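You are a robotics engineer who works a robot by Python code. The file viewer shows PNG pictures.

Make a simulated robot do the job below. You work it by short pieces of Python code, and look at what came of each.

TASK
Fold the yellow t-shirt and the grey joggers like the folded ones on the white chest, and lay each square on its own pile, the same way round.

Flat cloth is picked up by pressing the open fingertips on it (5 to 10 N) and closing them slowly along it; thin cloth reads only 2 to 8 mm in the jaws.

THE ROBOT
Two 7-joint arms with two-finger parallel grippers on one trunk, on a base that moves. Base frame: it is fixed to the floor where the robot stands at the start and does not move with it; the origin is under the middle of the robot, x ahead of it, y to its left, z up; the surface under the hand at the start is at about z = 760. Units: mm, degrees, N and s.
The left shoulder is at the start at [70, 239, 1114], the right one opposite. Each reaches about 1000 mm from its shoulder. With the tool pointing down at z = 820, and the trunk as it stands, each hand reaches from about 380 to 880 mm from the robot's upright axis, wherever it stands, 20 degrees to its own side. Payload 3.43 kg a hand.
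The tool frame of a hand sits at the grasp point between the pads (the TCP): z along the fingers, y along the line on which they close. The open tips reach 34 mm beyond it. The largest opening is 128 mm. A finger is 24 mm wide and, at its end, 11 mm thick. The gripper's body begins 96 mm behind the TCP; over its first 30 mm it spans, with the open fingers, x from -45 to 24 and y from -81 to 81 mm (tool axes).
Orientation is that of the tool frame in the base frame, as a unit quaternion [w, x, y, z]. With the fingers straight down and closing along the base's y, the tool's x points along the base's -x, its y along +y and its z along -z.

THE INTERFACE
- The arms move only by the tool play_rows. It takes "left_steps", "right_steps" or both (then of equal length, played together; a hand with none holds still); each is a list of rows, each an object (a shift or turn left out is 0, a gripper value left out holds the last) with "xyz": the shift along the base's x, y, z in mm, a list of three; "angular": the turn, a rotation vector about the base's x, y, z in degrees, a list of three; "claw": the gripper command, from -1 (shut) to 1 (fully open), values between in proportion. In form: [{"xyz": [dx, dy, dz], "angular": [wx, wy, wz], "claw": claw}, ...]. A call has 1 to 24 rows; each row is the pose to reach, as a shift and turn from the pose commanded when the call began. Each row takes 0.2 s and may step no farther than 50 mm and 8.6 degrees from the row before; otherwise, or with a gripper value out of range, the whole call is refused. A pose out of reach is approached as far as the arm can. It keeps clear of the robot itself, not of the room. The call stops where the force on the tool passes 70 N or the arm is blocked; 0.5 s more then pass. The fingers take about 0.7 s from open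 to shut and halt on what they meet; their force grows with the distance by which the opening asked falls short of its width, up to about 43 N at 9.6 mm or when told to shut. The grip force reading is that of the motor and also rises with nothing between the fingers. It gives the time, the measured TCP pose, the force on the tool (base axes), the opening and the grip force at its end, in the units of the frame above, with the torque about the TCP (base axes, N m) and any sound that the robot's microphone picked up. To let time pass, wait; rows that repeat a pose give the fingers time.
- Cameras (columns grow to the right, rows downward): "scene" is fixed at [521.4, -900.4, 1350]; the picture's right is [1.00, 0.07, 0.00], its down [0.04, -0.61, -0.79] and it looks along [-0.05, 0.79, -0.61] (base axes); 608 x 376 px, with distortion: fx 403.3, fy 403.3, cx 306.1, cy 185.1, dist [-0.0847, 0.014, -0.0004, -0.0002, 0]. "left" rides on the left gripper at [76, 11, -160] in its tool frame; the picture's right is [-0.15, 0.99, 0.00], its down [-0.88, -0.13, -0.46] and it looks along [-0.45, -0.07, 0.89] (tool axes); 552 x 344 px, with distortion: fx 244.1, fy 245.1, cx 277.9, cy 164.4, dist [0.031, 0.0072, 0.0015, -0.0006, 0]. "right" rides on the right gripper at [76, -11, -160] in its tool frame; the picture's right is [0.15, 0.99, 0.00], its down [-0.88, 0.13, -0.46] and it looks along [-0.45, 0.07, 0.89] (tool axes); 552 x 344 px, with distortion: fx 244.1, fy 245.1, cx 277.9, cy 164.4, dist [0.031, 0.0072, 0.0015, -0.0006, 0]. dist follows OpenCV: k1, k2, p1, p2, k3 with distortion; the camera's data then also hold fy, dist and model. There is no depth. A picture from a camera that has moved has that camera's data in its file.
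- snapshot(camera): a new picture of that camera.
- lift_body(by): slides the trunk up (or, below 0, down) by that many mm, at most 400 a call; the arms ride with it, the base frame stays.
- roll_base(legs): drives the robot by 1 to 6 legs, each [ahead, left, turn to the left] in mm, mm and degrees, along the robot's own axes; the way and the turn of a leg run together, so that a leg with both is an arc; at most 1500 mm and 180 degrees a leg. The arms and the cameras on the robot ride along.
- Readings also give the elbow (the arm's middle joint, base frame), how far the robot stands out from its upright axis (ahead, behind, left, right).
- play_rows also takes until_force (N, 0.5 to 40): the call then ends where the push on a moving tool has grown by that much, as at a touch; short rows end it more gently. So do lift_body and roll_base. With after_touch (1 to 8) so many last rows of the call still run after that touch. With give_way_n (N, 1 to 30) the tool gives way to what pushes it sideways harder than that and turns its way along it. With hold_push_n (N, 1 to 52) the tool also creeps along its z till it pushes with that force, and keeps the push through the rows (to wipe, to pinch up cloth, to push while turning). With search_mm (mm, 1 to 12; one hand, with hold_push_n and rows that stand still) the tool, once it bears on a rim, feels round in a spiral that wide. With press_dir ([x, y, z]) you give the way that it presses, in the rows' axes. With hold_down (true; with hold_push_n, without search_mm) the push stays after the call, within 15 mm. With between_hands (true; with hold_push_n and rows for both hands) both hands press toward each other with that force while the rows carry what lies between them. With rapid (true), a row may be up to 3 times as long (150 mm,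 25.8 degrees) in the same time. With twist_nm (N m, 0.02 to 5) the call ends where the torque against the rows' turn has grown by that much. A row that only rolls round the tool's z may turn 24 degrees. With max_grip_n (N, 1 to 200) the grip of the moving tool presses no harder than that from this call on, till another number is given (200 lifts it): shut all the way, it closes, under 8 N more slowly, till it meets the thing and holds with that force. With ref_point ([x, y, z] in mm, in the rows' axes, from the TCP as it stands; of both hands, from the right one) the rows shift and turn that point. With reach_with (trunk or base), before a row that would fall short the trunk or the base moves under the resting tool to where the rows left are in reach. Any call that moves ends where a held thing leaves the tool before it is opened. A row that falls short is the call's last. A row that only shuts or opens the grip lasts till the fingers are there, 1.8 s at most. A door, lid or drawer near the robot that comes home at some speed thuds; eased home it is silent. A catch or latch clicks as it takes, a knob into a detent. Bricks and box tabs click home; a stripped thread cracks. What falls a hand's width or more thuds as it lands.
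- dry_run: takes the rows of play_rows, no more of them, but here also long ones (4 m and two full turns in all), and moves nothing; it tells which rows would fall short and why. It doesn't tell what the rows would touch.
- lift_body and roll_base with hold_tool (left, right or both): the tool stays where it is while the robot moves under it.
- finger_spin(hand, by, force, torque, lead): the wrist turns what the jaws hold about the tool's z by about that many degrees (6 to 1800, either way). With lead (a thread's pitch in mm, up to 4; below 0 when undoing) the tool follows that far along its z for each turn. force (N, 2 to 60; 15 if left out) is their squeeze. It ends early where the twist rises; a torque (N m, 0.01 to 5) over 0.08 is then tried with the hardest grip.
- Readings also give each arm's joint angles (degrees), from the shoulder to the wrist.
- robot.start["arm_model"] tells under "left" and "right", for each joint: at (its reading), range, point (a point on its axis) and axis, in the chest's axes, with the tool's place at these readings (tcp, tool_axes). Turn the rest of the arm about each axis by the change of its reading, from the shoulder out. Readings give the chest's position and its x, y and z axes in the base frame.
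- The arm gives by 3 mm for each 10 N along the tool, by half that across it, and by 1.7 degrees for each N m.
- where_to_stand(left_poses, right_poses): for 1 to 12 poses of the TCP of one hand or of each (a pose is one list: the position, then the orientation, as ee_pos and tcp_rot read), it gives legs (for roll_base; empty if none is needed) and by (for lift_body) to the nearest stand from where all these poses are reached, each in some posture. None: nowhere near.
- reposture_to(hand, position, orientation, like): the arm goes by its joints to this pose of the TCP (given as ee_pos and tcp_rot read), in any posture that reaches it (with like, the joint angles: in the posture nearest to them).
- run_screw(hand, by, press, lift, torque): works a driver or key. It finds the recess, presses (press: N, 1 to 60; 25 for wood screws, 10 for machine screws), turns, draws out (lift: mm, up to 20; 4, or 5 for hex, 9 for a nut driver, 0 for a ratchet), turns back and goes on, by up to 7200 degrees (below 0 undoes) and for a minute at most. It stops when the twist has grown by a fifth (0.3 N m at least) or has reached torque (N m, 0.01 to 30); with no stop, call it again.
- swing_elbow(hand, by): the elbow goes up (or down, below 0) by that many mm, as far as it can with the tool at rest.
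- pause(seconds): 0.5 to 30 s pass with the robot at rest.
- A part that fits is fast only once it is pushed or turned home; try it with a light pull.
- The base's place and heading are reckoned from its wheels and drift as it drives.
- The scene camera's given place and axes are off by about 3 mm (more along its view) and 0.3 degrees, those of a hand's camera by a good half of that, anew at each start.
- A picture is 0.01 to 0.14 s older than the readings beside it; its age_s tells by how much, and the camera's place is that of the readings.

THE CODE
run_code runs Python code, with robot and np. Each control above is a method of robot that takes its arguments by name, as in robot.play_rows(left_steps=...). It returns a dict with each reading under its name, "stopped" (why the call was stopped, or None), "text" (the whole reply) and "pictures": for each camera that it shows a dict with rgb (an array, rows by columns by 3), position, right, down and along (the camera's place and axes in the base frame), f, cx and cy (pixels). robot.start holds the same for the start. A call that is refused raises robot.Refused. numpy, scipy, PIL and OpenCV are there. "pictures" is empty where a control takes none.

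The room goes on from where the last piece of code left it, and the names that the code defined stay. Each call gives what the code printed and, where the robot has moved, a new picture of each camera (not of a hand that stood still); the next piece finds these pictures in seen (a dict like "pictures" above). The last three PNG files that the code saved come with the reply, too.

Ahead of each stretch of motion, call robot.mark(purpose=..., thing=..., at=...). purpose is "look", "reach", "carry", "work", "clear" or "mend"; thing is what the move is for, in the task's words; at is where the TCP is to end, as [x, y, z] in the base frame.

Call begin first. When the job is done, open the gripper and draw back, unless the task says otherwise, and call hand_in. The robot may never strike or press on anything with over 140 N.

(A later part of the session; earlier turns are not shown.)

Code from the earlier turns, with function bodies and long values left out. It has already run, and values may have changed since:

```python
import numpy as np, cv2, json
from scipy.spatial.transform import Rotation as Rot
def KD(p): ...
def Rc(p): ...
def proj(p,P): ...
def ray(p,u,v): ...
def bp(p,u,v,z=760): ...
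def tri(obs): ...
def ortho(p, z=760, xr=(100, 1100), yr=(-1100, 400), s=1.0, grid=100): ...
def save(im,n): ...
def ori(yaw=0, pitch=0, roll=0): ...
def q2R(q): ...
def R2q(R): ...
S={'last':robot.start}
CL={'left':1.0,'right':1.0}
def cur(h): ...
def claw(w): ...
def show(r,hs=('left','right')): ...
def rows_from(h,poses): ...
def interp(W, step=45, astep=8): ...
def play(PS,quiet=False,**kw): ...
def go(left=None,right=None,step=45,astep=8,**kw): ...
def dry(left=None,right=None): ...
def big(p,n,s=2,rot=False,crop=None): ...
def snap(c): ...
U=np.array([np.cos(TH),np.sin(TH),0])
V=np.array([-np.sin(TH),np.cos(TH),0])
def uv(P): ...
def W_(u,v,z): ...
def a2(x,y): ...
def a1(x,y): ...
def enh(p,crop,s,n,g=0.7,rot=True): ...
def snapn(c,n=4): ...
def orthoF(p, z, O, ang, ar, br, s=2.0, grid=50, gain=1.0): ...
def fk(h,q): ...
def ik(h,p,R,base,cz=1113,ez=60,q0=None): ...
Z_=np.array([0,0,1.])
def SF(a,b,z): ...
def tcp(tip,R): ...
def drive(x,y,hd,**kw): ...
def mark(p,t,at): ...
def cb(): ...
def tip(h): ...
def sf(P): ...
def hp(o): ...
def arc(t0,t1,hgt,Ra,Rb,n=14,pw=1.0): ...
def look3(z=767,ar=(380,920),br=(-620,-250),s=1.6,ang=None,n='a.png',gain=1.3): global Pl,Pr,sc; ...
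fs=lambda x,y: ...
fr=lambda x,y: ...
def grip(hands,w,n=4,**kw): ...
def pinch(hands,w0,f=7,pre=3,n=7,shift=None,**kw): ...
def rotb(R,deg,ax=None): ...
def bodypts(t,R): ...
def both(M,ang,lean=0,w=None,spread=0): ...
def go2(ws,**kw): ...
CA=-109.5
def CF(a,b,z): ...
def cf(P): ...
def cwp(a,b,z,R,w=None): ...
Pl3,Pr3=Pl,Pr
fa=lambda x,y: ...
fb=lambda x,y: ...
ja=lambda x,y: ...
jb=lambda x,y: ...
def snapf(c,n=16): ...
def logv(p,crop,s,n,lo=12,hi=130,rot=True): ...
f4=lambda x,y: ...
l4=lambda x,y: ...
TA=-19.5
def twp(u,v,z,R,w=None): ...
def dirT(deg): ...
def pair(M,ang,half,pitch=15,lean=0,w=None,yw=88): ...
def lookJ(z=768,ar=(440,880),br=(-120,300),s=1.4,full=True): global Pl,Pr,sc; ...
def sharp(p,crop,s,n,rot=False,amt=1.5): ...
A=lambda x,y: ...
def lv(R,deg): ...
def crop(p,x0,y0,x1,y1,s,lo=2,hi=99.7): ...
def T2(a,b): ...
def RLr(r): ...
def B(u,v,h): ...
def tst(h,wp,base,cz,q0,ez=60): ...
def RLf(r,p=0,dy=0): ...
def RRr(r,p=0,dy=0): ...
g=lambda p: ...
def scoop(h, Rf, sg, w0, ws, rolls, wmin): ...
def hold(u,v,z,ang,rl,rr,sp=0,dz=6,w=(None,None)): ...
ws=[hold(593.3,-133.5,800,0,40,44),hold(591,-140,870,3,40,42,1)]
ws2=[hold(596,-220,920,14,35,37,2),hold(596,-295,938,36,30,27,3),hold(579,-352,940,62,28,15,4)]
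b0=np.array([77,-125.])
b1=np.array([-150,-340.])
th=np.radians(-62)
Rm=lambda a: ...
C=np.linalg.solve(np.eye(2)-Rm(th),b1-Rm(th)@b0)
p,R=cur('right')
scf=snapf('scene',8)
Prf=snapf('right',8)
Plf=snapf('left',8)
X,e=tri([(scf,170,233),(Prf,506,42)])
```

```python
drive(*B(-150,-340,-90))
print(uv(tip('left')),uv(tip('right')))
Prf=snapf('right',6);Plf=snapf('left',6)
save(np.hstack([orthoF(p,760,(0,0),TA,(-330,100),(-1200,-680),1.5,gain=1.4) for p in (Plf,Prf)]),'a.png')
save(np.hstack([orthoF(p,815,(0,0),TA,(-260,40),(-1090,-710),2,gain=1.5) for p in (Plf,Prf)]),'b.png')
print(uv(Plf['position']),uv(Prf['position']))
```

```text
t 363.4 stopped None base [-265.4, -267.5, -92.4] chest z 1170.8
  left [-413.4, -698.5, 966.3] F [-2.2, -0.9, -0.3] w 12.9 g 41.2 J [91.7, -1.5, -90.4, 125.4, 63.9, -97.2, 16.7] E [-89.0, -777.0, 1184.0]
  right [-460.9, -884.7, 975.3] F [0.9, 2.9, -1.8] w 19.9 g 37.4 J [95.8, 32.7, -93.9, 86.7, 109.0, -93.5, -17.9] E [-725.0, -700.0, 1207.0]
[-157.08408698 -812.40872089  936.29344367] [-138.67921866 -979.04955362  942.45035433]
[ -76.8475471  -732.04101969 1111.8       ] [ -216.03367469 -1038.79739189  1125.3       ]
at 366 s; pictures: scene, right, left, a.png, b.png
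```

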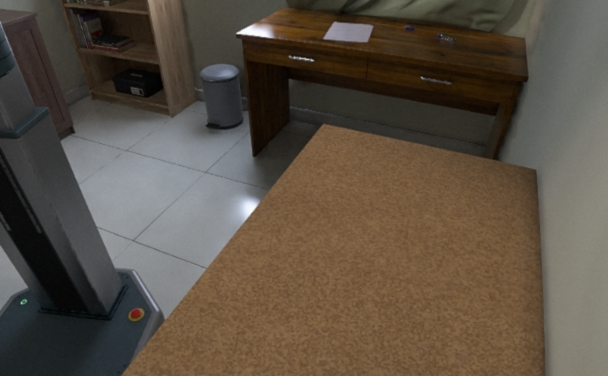

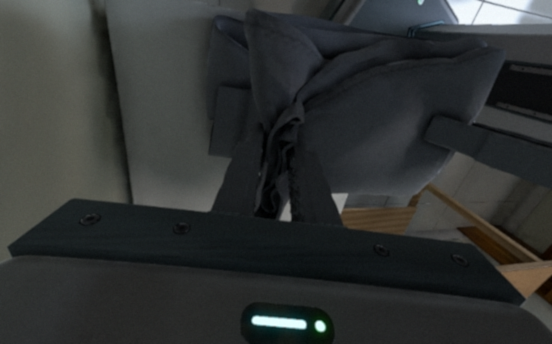

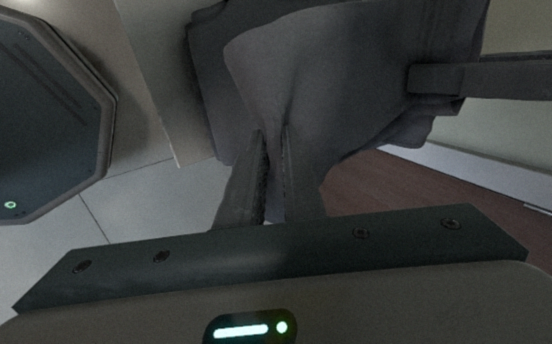

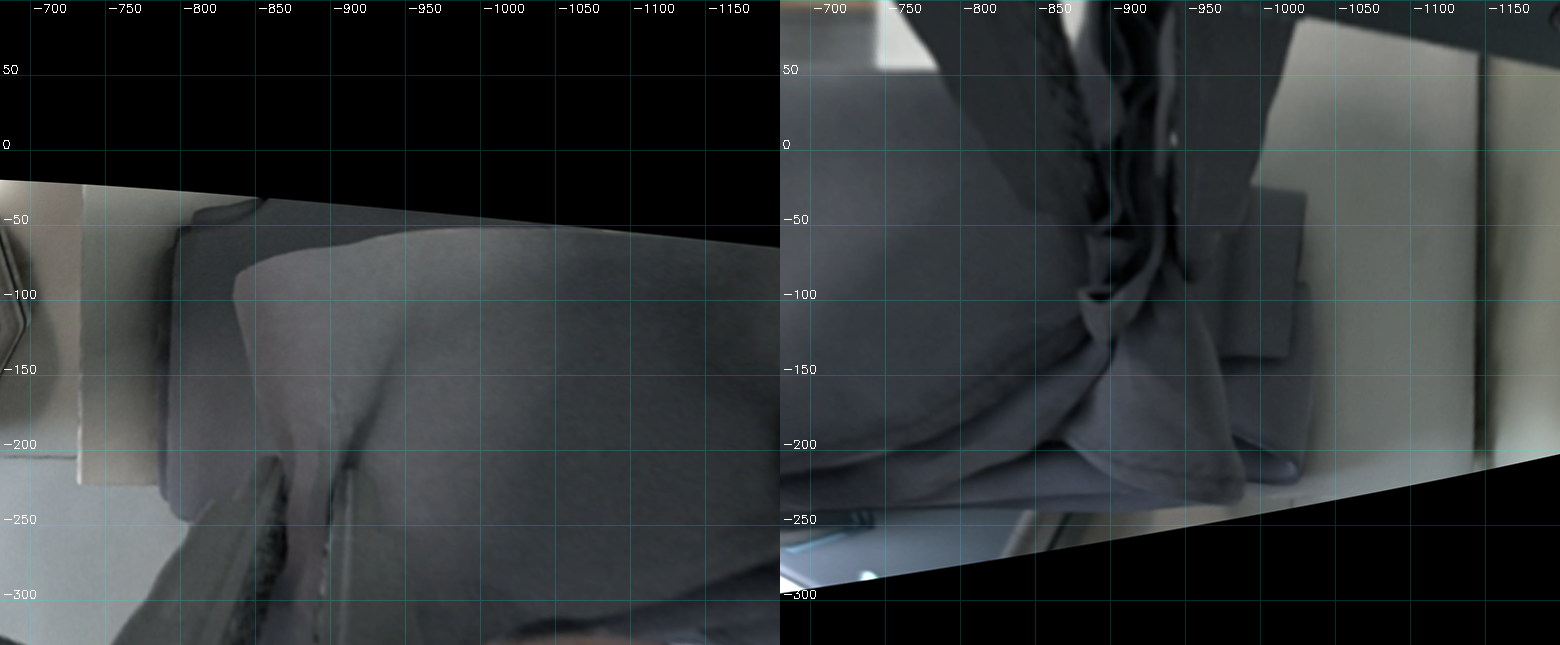

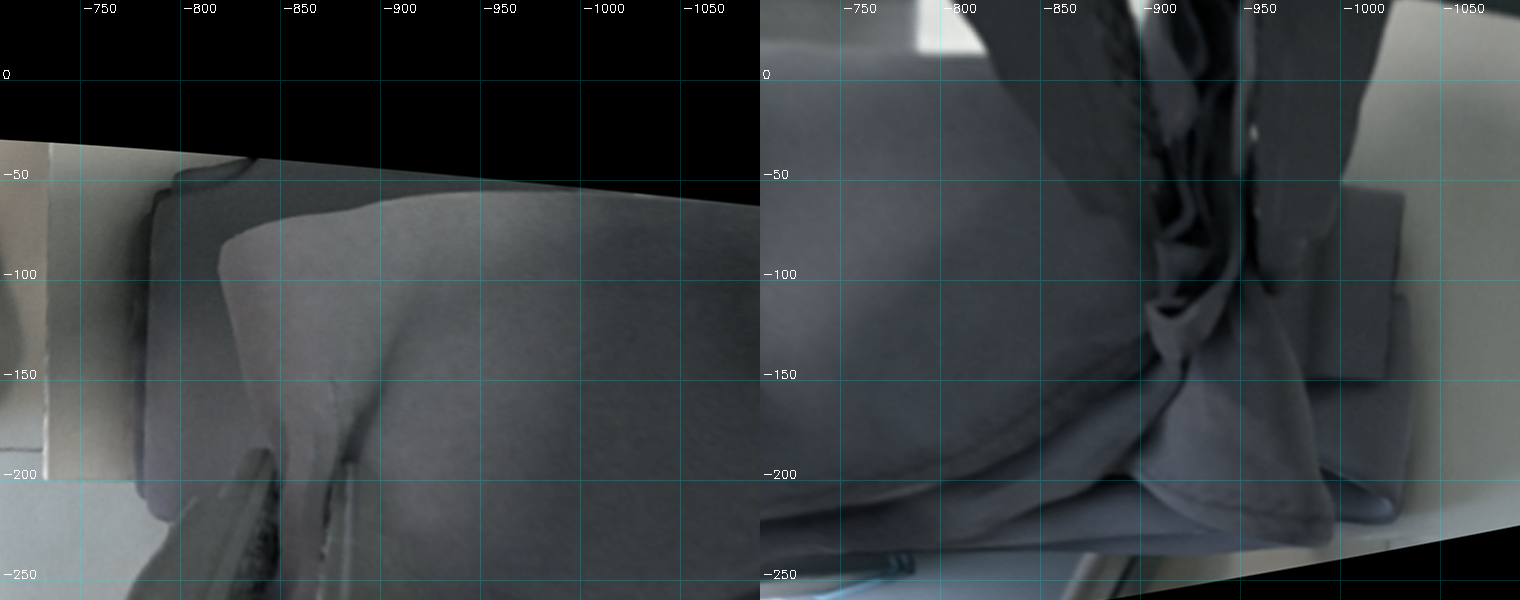

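```python
ws=[hold(-131,-905,915,-2.5,32,16,4,dz=14),hold(-130,-905.5,858,-2.5,36,16,4,dz=26)]
mark('carry','grey joggers',ws[-1][1][0])
r=go2(ws,step=[15,10])
print(uv(tip('left')),uv(tip('right')))
Prf=snapf('right',8);Plf=snapf('left',8)
save(np.hstack([orthoF(p,820,(0,0),TA,(-280,20),(-1090,-710),2,gain=1.8) for p in (Plf,Prf)]),'a.png')
save(crop(Prf,170,0,540,220,3.3),'b.png'); save(crop(Plf,150,0,520,230,3.3),'c.png')
```

```text
every row is in reach
t 368.7 stopped None base [-265.4, -267.5, -92.3] chest z 1173.2
  left [-396.8, -708.5, 876.5] F [0.0, 2.4, 11.4] w 13.2 g 41.0 J [83.4, 0.2, -104.4, 128.4, 41.4, -96.1, 21.3] E [-75.0, -775.0, 1117.0]
  right [-447.1, -900.0, 904.7] F [0.1, 1.9, 1.1] w 19.9 g 36.3 J [89.7, 29.7, -95.7, 81.6, 105.5, -88.9, -20.5] E [-705.0, -713.0, 1168.0]
[-138.50896645 -820.58388219  849.21864184] [-120.39229614 -988.37884364  871.98682698]
at 370 s; pictures: scene, right, left, a.png, b.png, c.png
```

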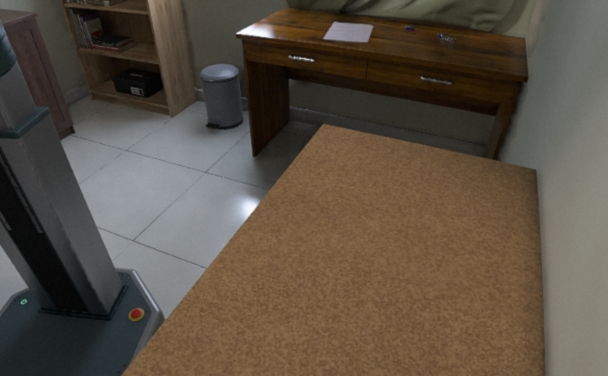

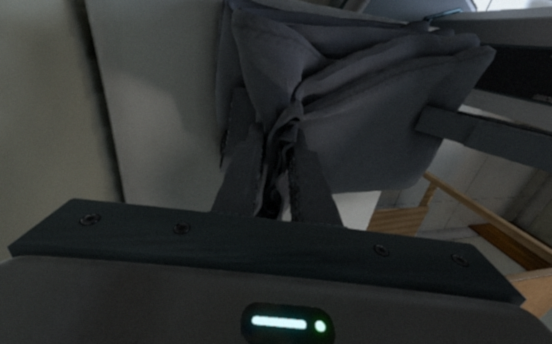

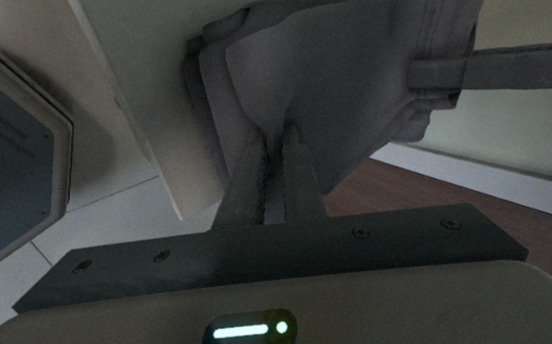

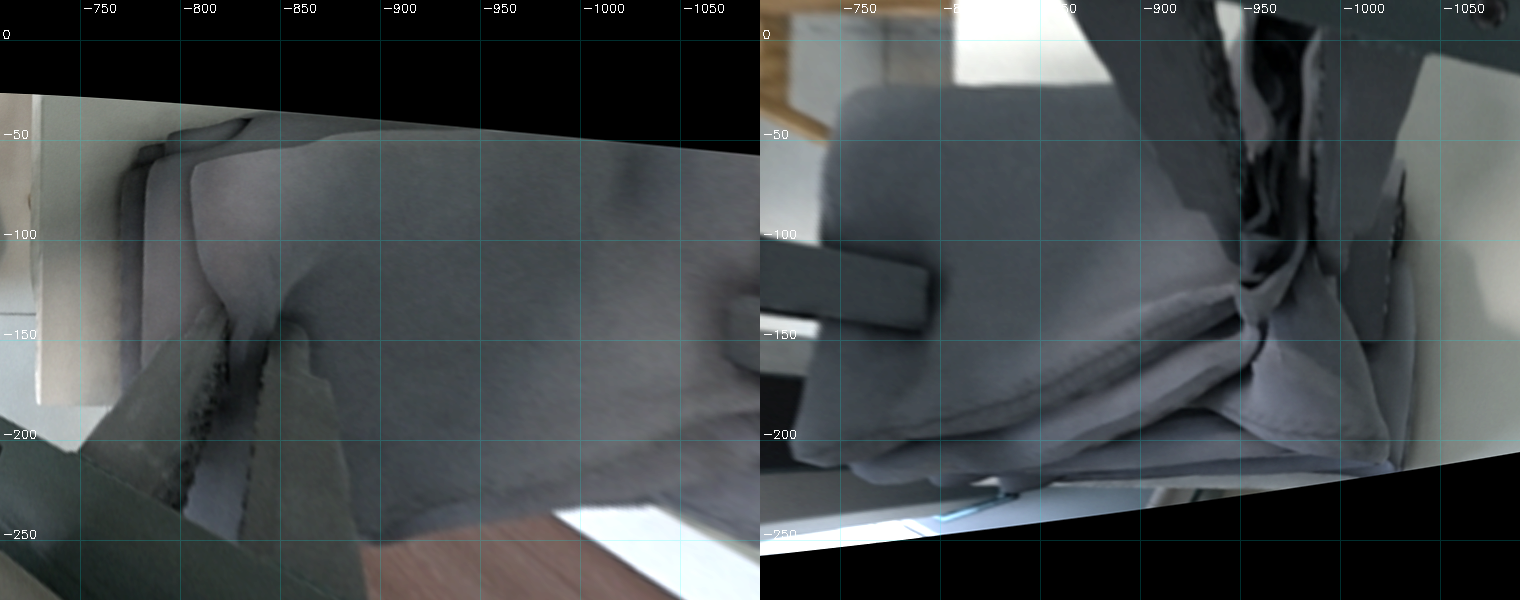

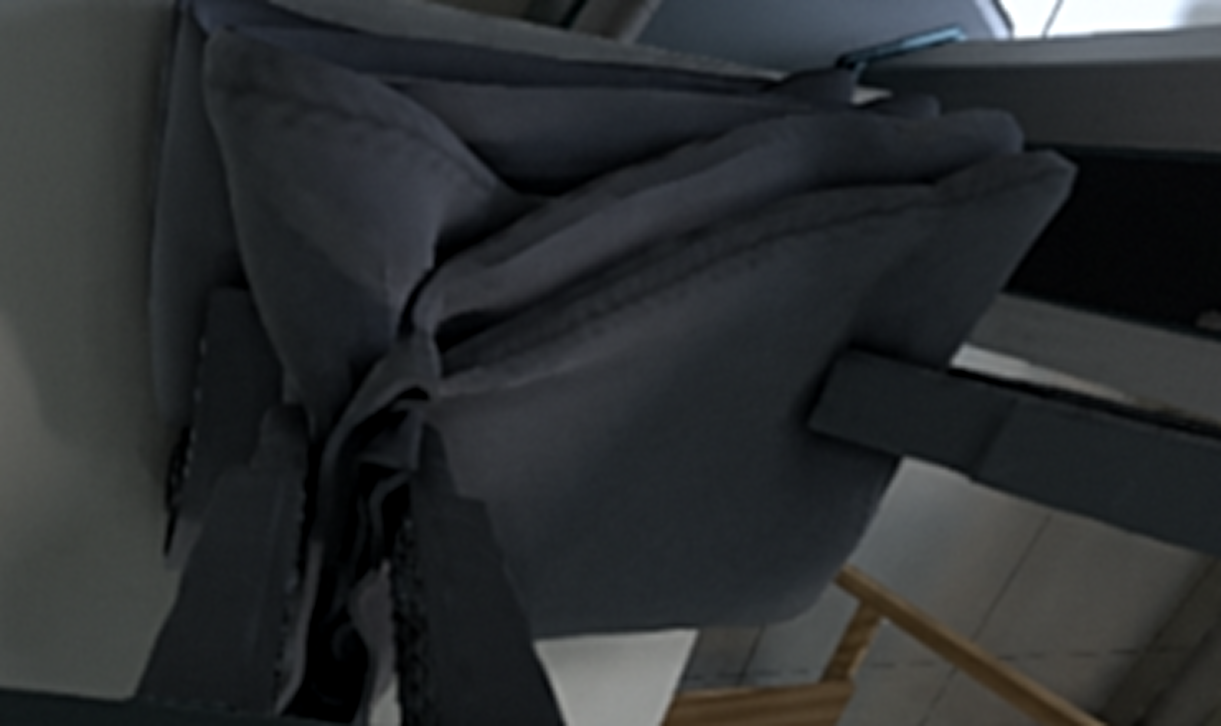

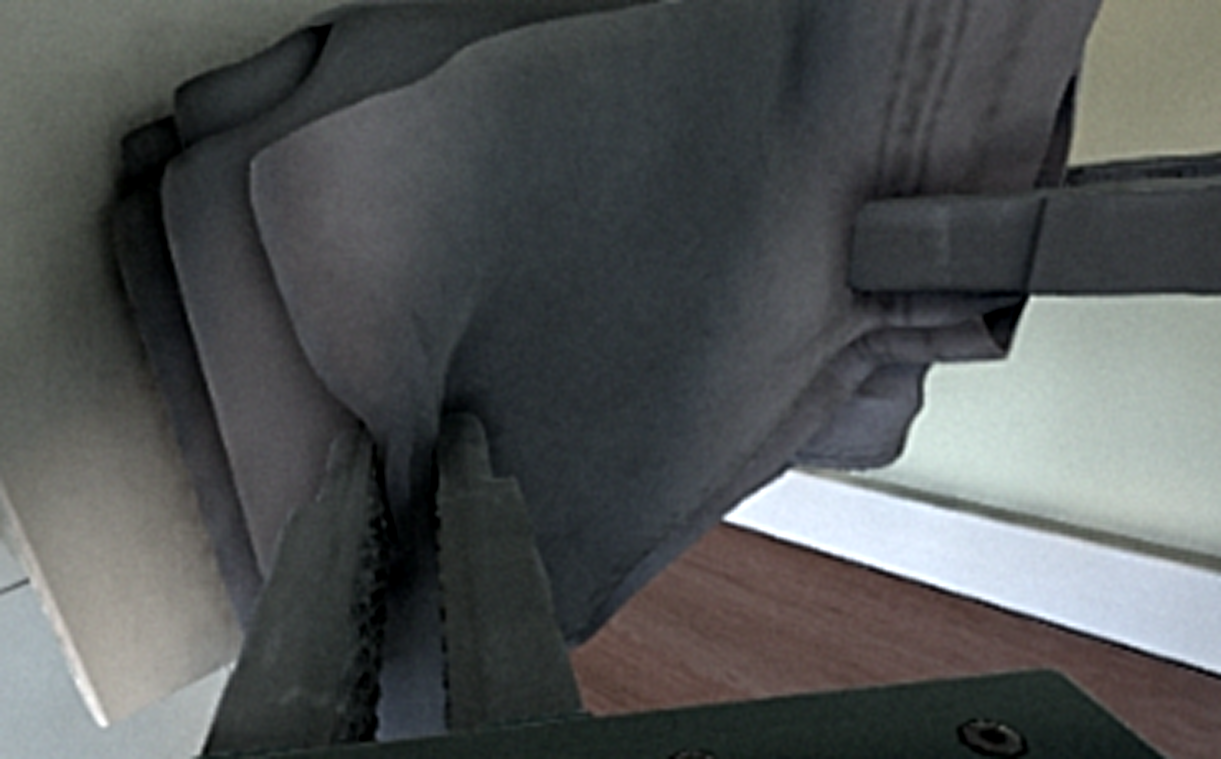

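```python
ANG=-2.5
Uc=Rot.from_euler('z',ANG,degrees=True).apply(U); Vc=Rot.from_euler('z',ANG,degrees=True).apply(V)
def byinner(inner,w,ro,sg,cw=None):
    R=RLf(ro,0,ANG) if sg>0 else RRr(ro,0,ANG)
    c=inner-(w/2)*(-sg*Vc*np.cos(np.radians(ro))+Z_*np.sin(np.radians(ro)))
    return (tcp(c,R),R,w if cw is None else cw)
inR=tip('right')+10*(Vc*np.cos(np.radians(16))+Z_*np.sin(np.radians(16)))
inL=tip('left')+6.6*(-Vc*np.cos(np.radians(36))+Z_*np.sin(np.radians(36)))
print(uv(inR),uv(inL))
CL['right']=claw(14)
wr=[byinner(inR,24,16,-1),byinner(inR,45,14,-1),byinner(inR,66,10,-1)]
d=dry(None,wr)
if 'every row' in d['text']:
    mark('clear','grey joggers',wr[-1][0])
    go(None,wr,step=[1.2,3.5,3.5])
Prf=snapf('right',8);Plf=snapf('left',8)
save(np.hstack([orthoF(p,850,(0,0),TA,(-280,20),(-1090,-710),2,gain=1.8) for p in (Plf,Prf)]),'a.png')
def cropg(p,x0,y0,x1,y1,s): return (255*(crop(p,x0,y0,x1,y1,s,hi=93)/255.)**0.7).astype(np.uint8)
save(cropg(Prf,170,0,540,220,3.3),'b.png'); save(cropg(Plf,180,0,552,230,3.3),'c.png')
```

```text
[-119.97299967 -978.77537576  874.74320054] [-138.7418727  -825.91831232  853.09802451]
every row is in reach
t 372.3 stopped None base [-265.4, -267.5, -92.3] chest z 1173.0
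  right [-453.5, -918.3, 901.9] F [0.9, 3.0, 0.5] w 66.1 g 0.9 J [90.5, 29.3, -96.6, 81.8, 100.8, -87.3, -17.5] E [-703.0, -715.0, 1173.0]
at 377 s; pictures: scene, right, a.png, b.png, c.png
```

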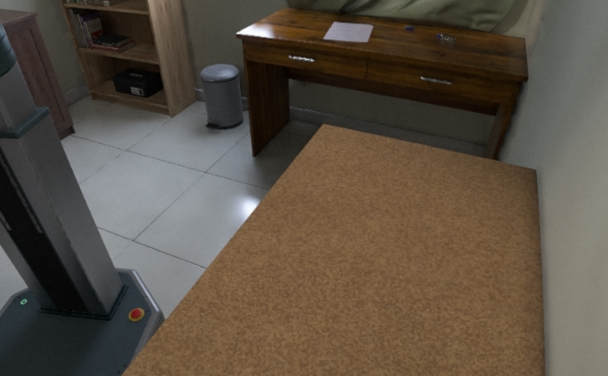

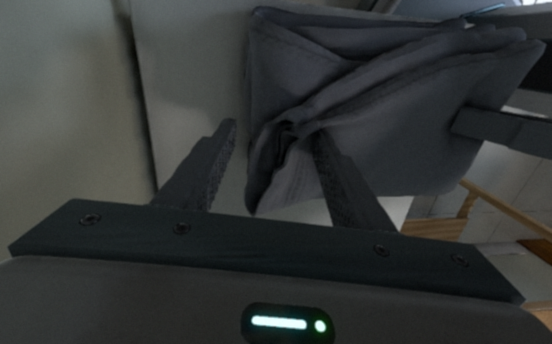

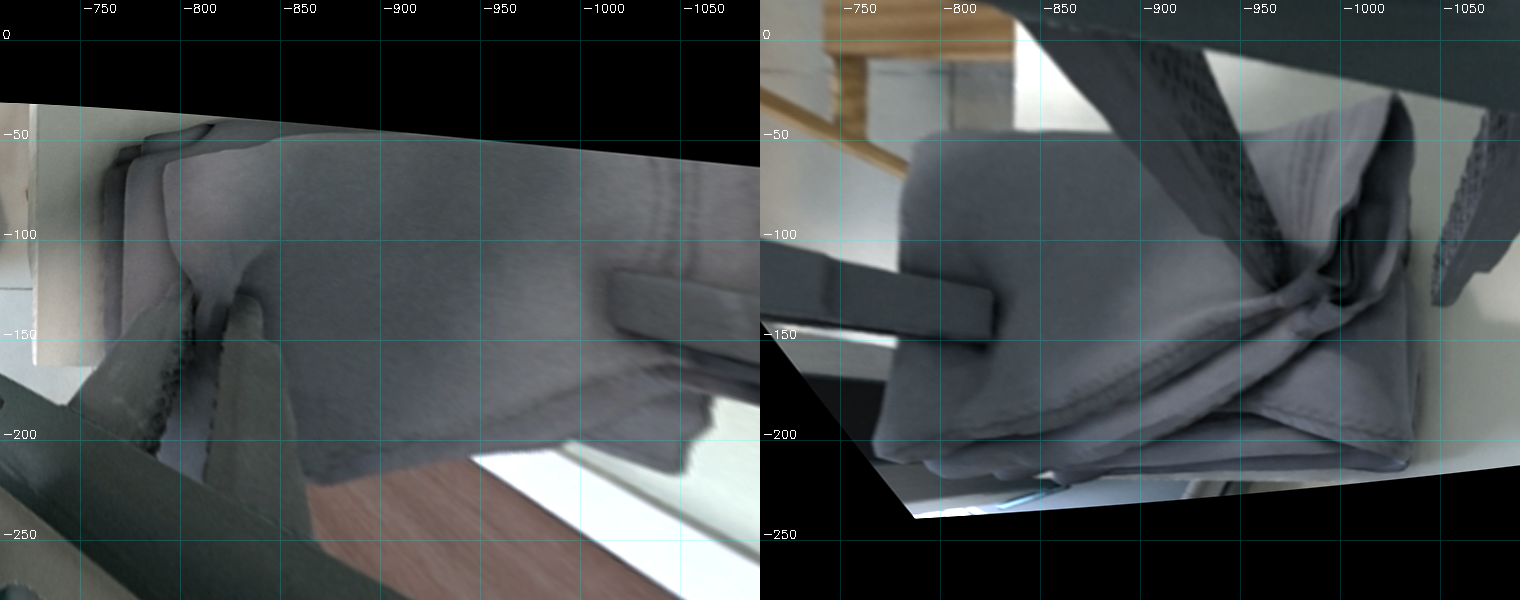

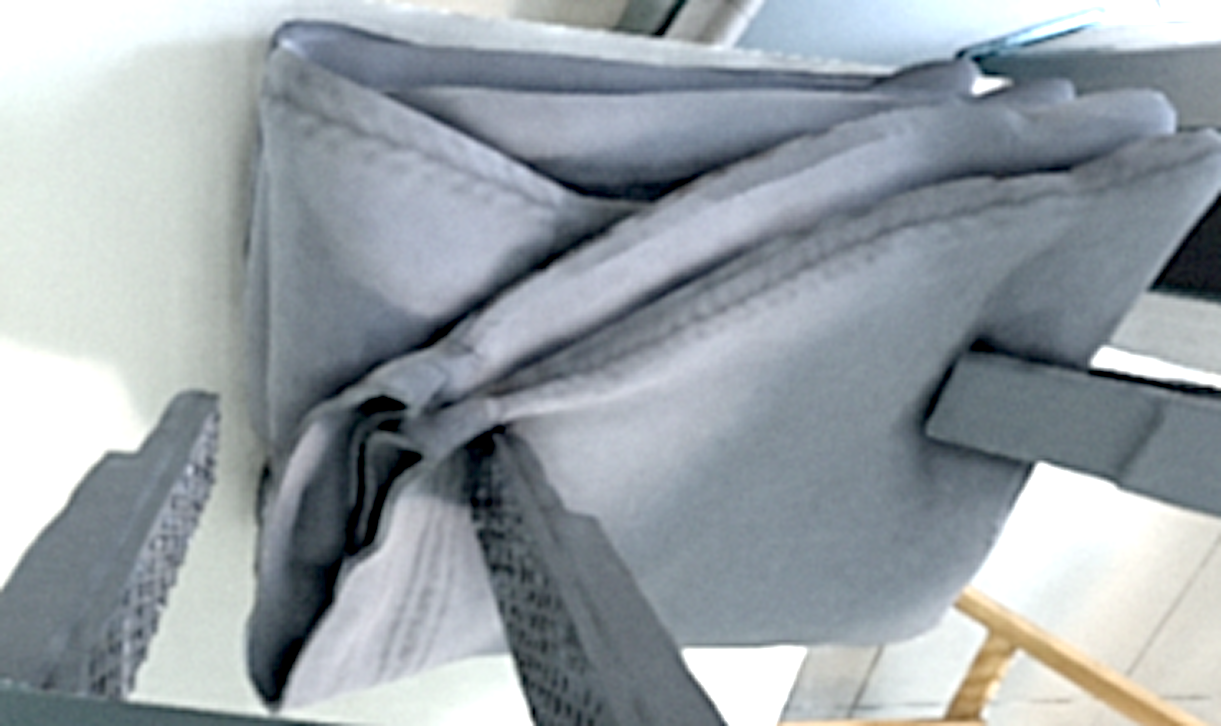

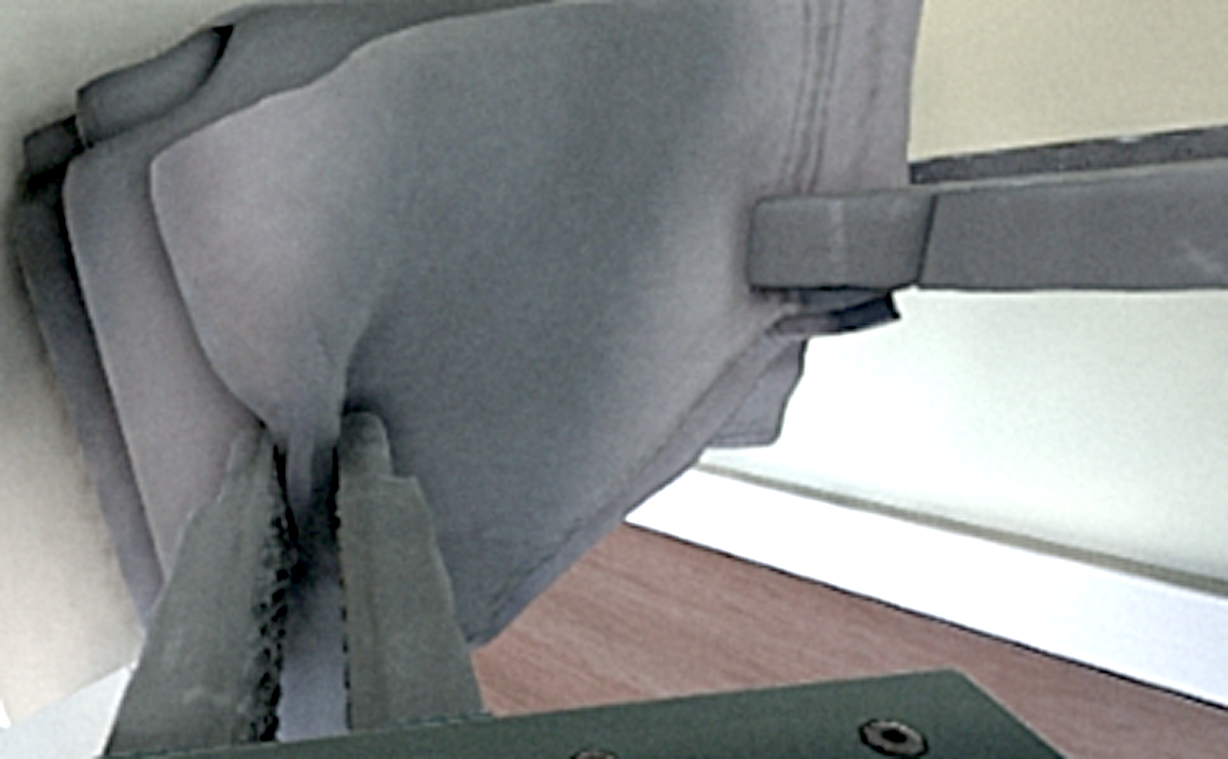

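```python
wr=[byinner(W_(-114,-998,879),50,5,-1),byinner(W_(-110,-1022,877),32,0,-1),byinner(W_(-110,-1024,915),32,0,-1)]
d=dry(None,wr)
if 'every row' in d['text']:
    mark('clear','grey joggers',wr[-1][0])
    go(None,wr,step=[4,4,13])
    CL['left']=claw(8)
    wl=[byinner(inL+Z_*4,18,33,1),byinner(inL+Z_*9,36,24,1),byinner(inL+Z_*12,54,16,1),byinner(inL+Z_*50,60,14,1),twp(-150,-765,975,RLf(12,-8,ANG),70)]
    e=twp(-110,-1025,985,RRr(0,-4,ANG),70); p0,R0_=cur('right')
    wr=[(p0+(e[0]-p0)*t,RRr(0,-4*t,ANG),32+38*t) for t in (.05,.15,.25,.6,1)]
    d=dry(wl,wr)
    if 'every row' in d['text']:
        mark('clear','grey joggers',wl[-1][0])
        go(wl,wr,step=[1.5,4,4,14,25])
Prf=snapf('right',8);Plf=snapf('left',8)
save(np.hstack([orthoF(p,850,(0,0),TA,(-280,20),(-1090,-710),2,gain=1.8) for p in (Plf,Prf)]),'a.png')
save(cropg(Prf,170,0,540,220,3.3),'b.png'); save(cropg(Plf,180,0,552,230,3.3),'c.png')
```

```text
every row is in reach
t 384.3 stopped None base [-265.4, -267.5, -92.3] chest z 1168.7
  right [-451.9, -943.8, 948.9] F [-0.1, 0.3, -0.7] w 31.9 g 0.0 J [96.2, 29.2, -97.3, 85.7, 95.2, -85.9, -14.2] E [-702.0, -713.0, 1207.0]
every row is in reach
t 388.9 stopped None base [-265.4, -267.5, -92.3] chest z 1170.8
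  left [-398.0, -664.7, 1004.4] F [-0.8, 1.2, 0.2] w 70.6 g 0.0 J [100.9, -4.9, -87.9, 117.1, 90.3, -96.7, 10.3] E [-114.0, -765.0, 1252.0]
  right [-443.9, -930.9, 1018.5] F [-0.3, 0.4, -1.2] w 70.0 g 0.0 J [101.6, 26.9, -95.5, 85.1, 99.4, -94.5, -12.6] E [-686.0, -715.0, 1248.0]
at 389 s; pictures: scene, right, left, a.png, b.png, c.png
```

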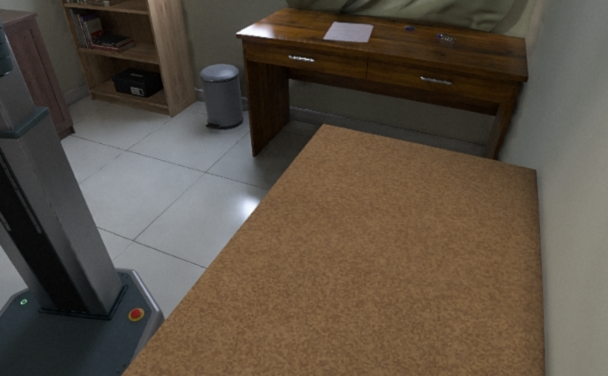

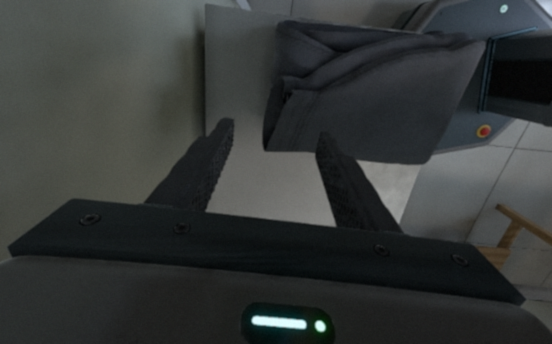

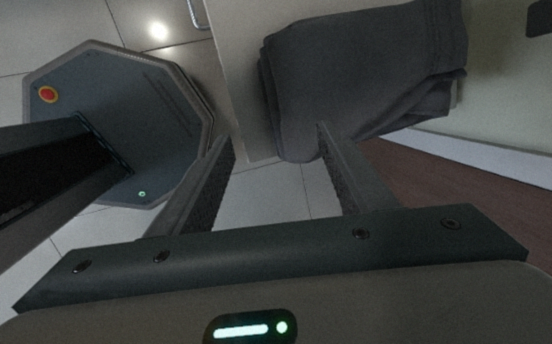

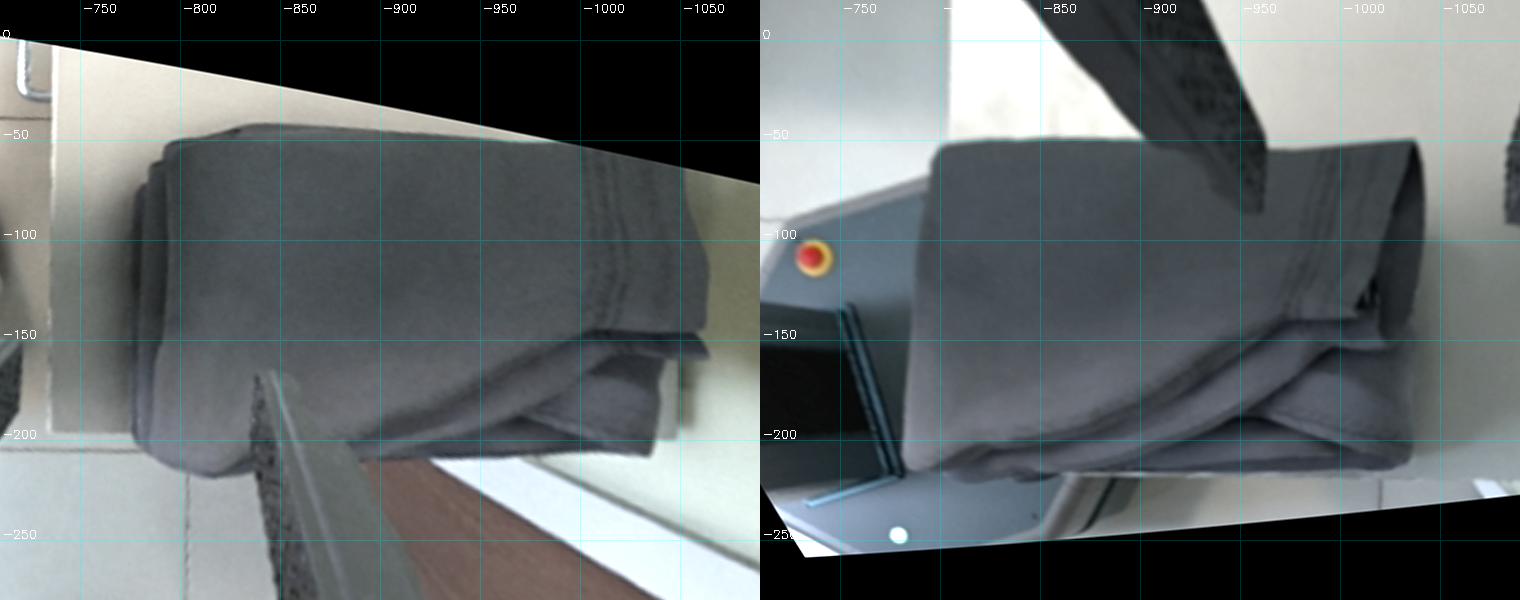

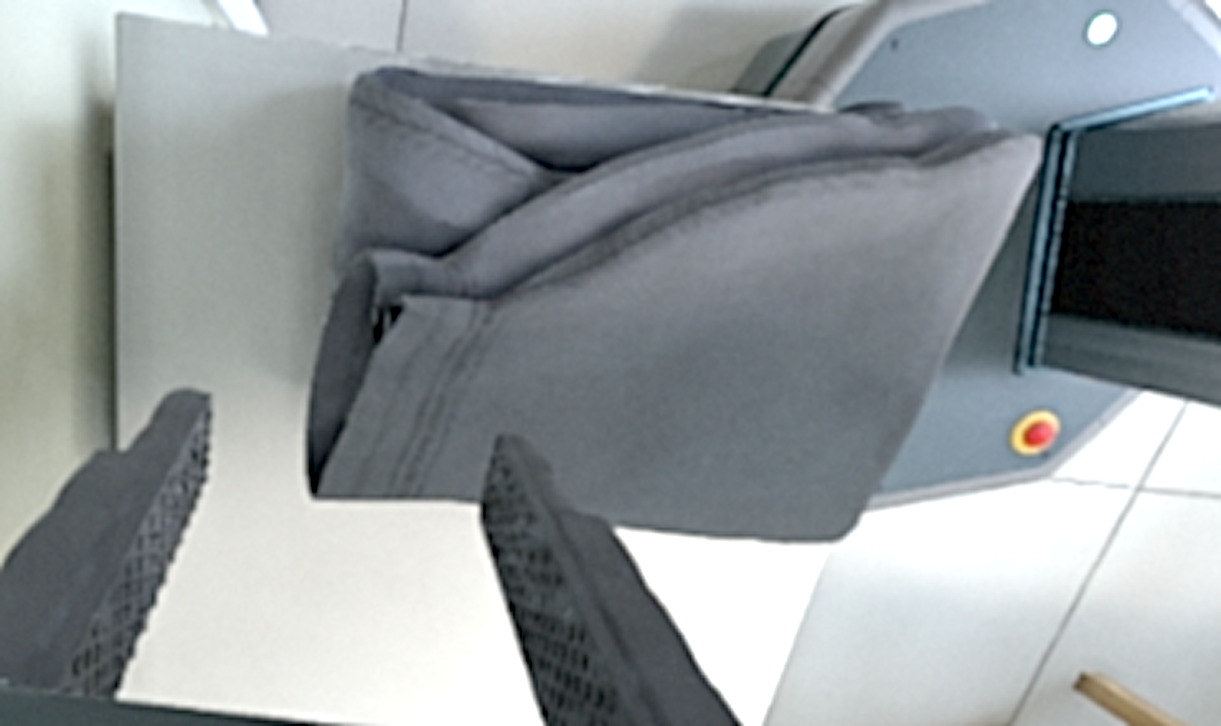

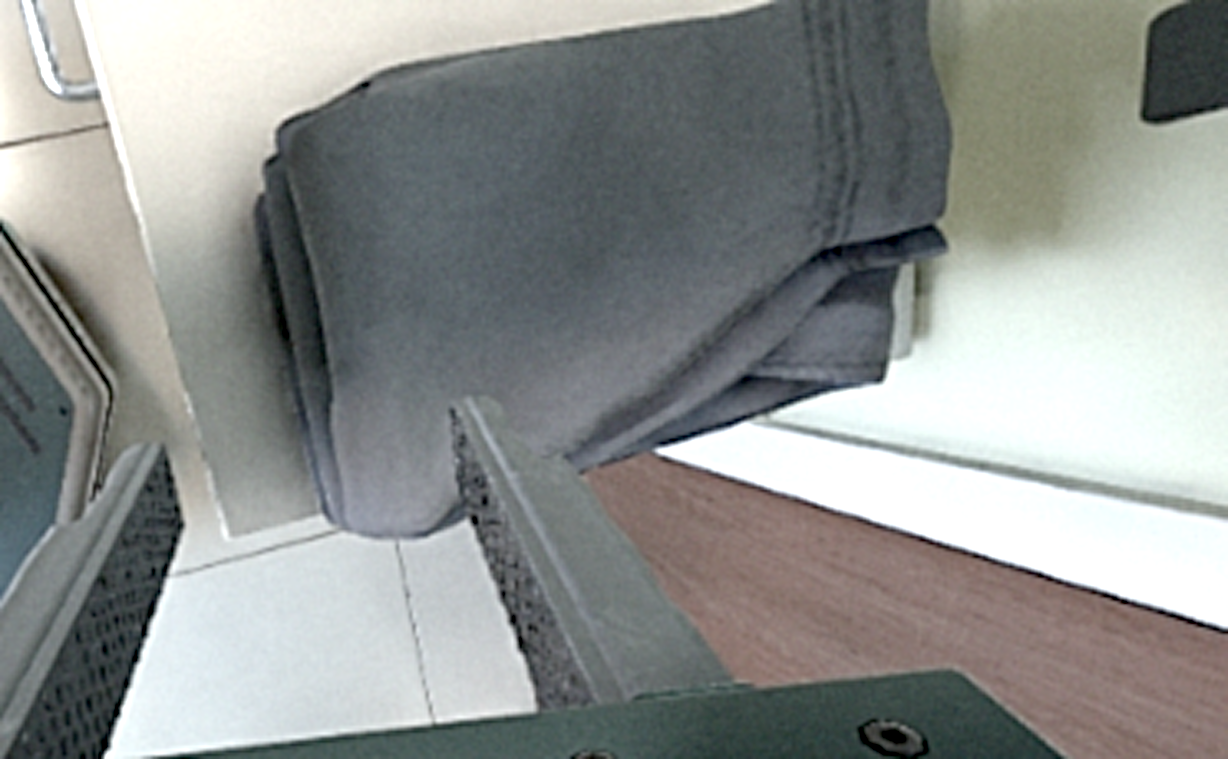

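```python
def T3(l,r,z=850):
    a=proj(Plf,W_(l[0],l[1],z)[None,None])[0,0]; b=proj(Prf,W_(r[0],r[1],z)[None,None])[0,0]
    X,e=tri([(Plf,*a),(Prf,*b)]); return np.round(uv(X)),round(e[0],1)
print('band top outer corner',T3((-144,-1063),(-139,-1007)))
print('band lower half corner',T3((-159,-1064),(-154,-1022)))
print('band seam outer',T3((-145,-1008),(-138,-976)))
print('band seam mid',T3((-100,-1013),(-95,-985)))
print('band seam inner',T3((-62,-1008),(-62,-990)))
print('cuff fold corner',T3((-208,-1036),(-210,-1033)))
print('main fold outer corner',T3((-212,-790),(-212,-783)))
print('main fold inner corner',T3((-54,-796),(-55,-799)))
save(np.vstack([np.hstack([orthoF(p,z,(0,0),TA,(-240,-20),(-1080,-760),2.3,gain=2.2) for p in (Plf,Prf)]) for z in (865,880)]),'a.png')
save(np.hstack([orthoF(Pr3,832,(0,0),TA,(-240,0),(-1070,-750),2.3,gain=1.4),orthoF(Plf,872,(0,0),TA,(-255,-15),(-1070,-750),2.3,gain=2.0)]),'b.png')
```

```text
band top outer corner (array([ -141., -1012.,   900.]), 3.5)
band lower half corner (array([ -154., -1024.,   889.]), 2.2)
band seam outer (array([-141., -982.,  882.]), 0.4)
band seam mid (array([-101., -989.,  878.]), 0.7)
band seam inner (array([ -66., -993.,  868.]), 1.9)
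cuff fold corner (array([ -208., -1033.,   853.]), 1.3)
main fold outer corner (array([-210., -789.,  857.]), 0.8)
main fold inner corner (array([ -54., -797.,  847.]), 0.1)
at 389 s; pictures: a.png, b.png
```

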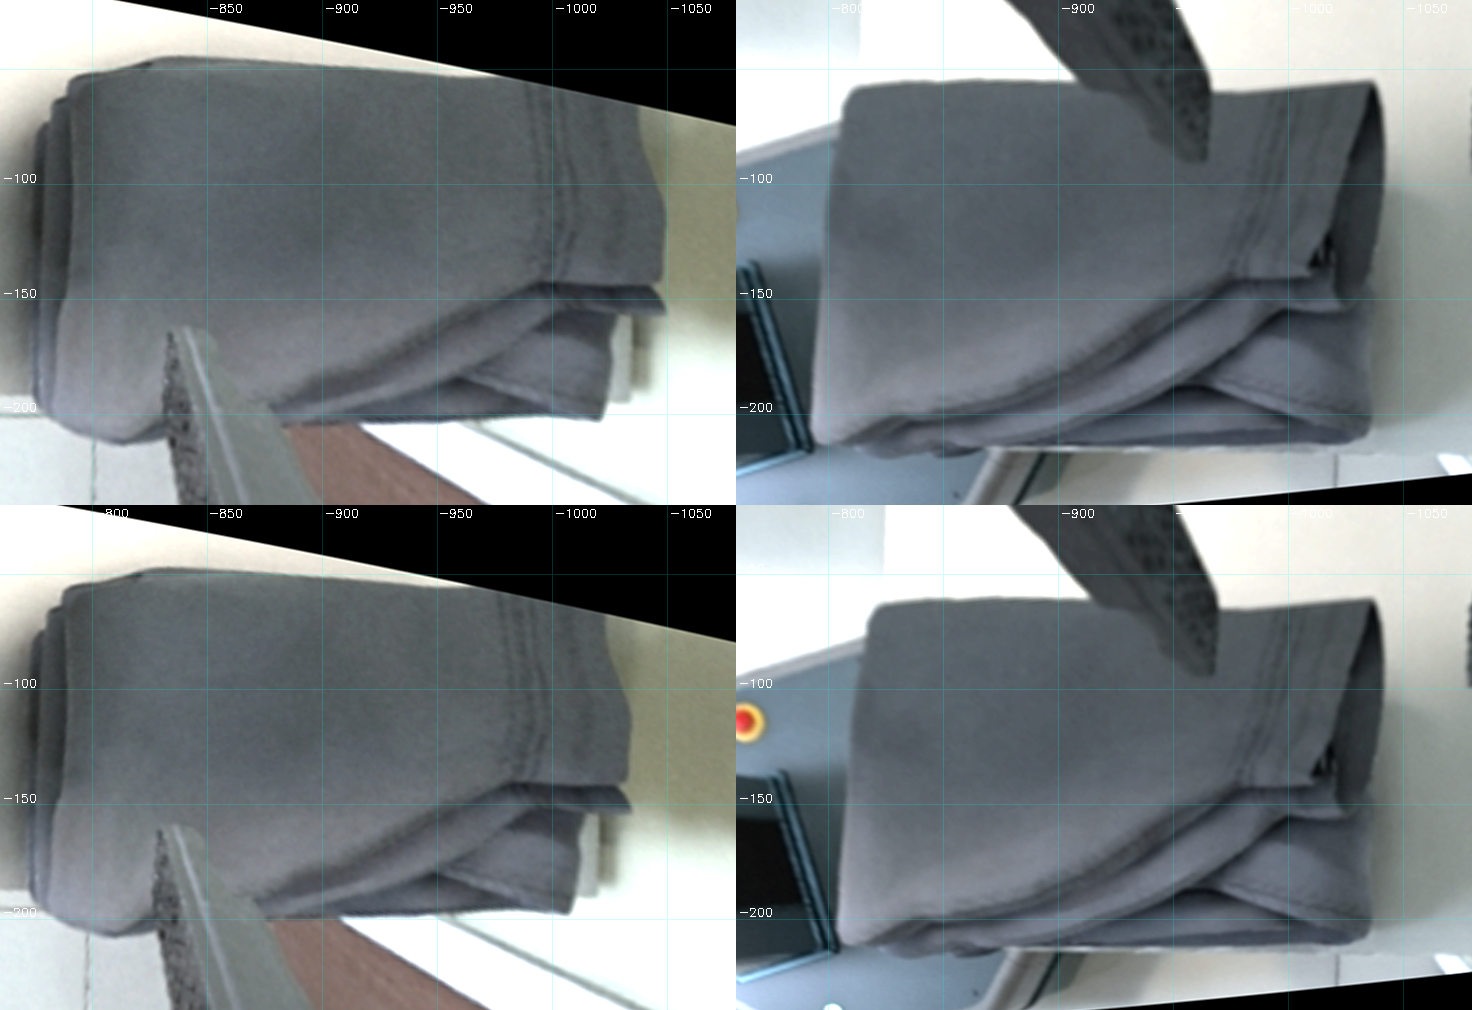

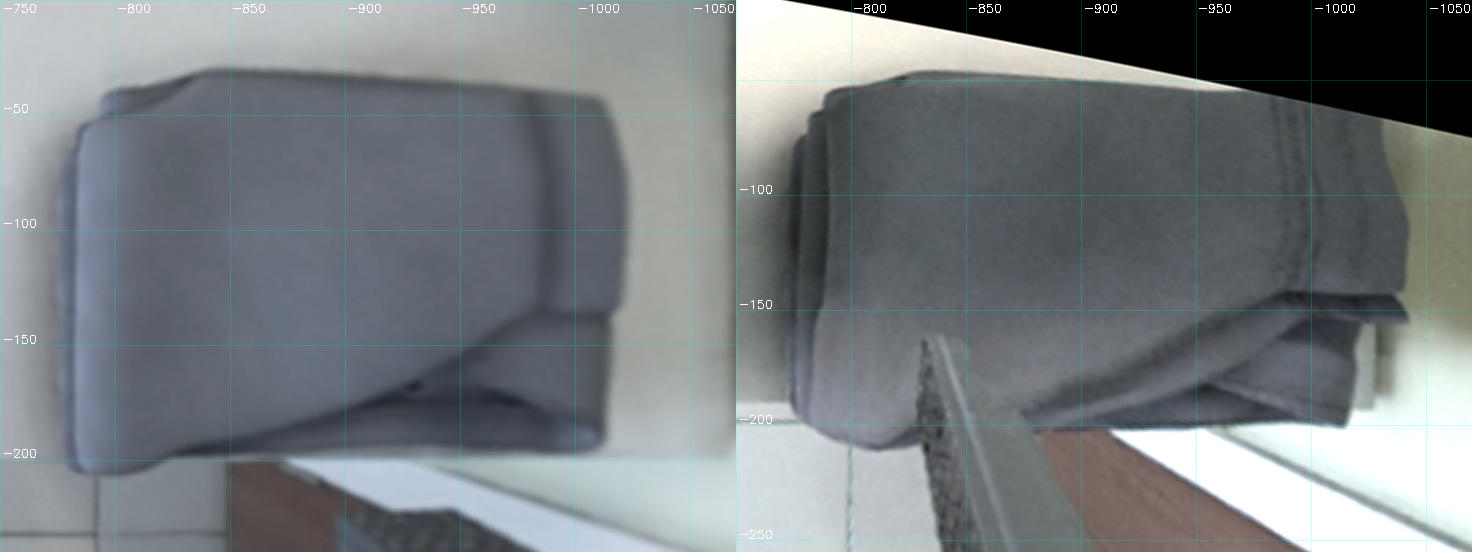

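```python
wl=[twp(-60,-720,1015,RLf(8,-4,0),100),twp(40,-670,1030,RLf(2,0,0),125)]
wr=[twp(-135,-950,1045,RRr(0,14,-6),100),twp(-165,-850,1075,RRr(0,32,-10),125)]
d=dry(wl,wr)
if 'every row' in d['text']:
    mark('clear','grey joggers',wr[-1][0])
    go(wl,wr,step=28)
Prf=snapf('right',8);Plf=snapf('left',8)
save(orthoF(Prf,835,(0,0),CA,(700,1150),(-280,430),1.8,gain=1.5),'a.png')
save(cropg(Prf,120,0,440,220,3.6)[::-1,::-1].copy(),'b.png')
```

```text
every row is in reach
t 391.3 stopped None base [-265.4, -267.5, -92.3] chest z 1170.3
  left [-184.9, -643.1, 1063.8] F [-0.1, -0.1, 0.2] w 124.6 g 0.1 J [100.6, 28.9, -74.2, 138.5, 109.4, -96.3, 4.8] E [137.0, -741.0, 1251.0]
  right [-453.9, -736.8, 1103.8] F [-0.6, 0.6, 1.5] w 124.9 g 0.0 J [104.5, 60.0, -81.1, 134.2, 102.3, -69.0, 14.7] E [-870.0, -551.0, 1236.0]
at 391 s; pictures: scene, right, left, a.png, b.png
```

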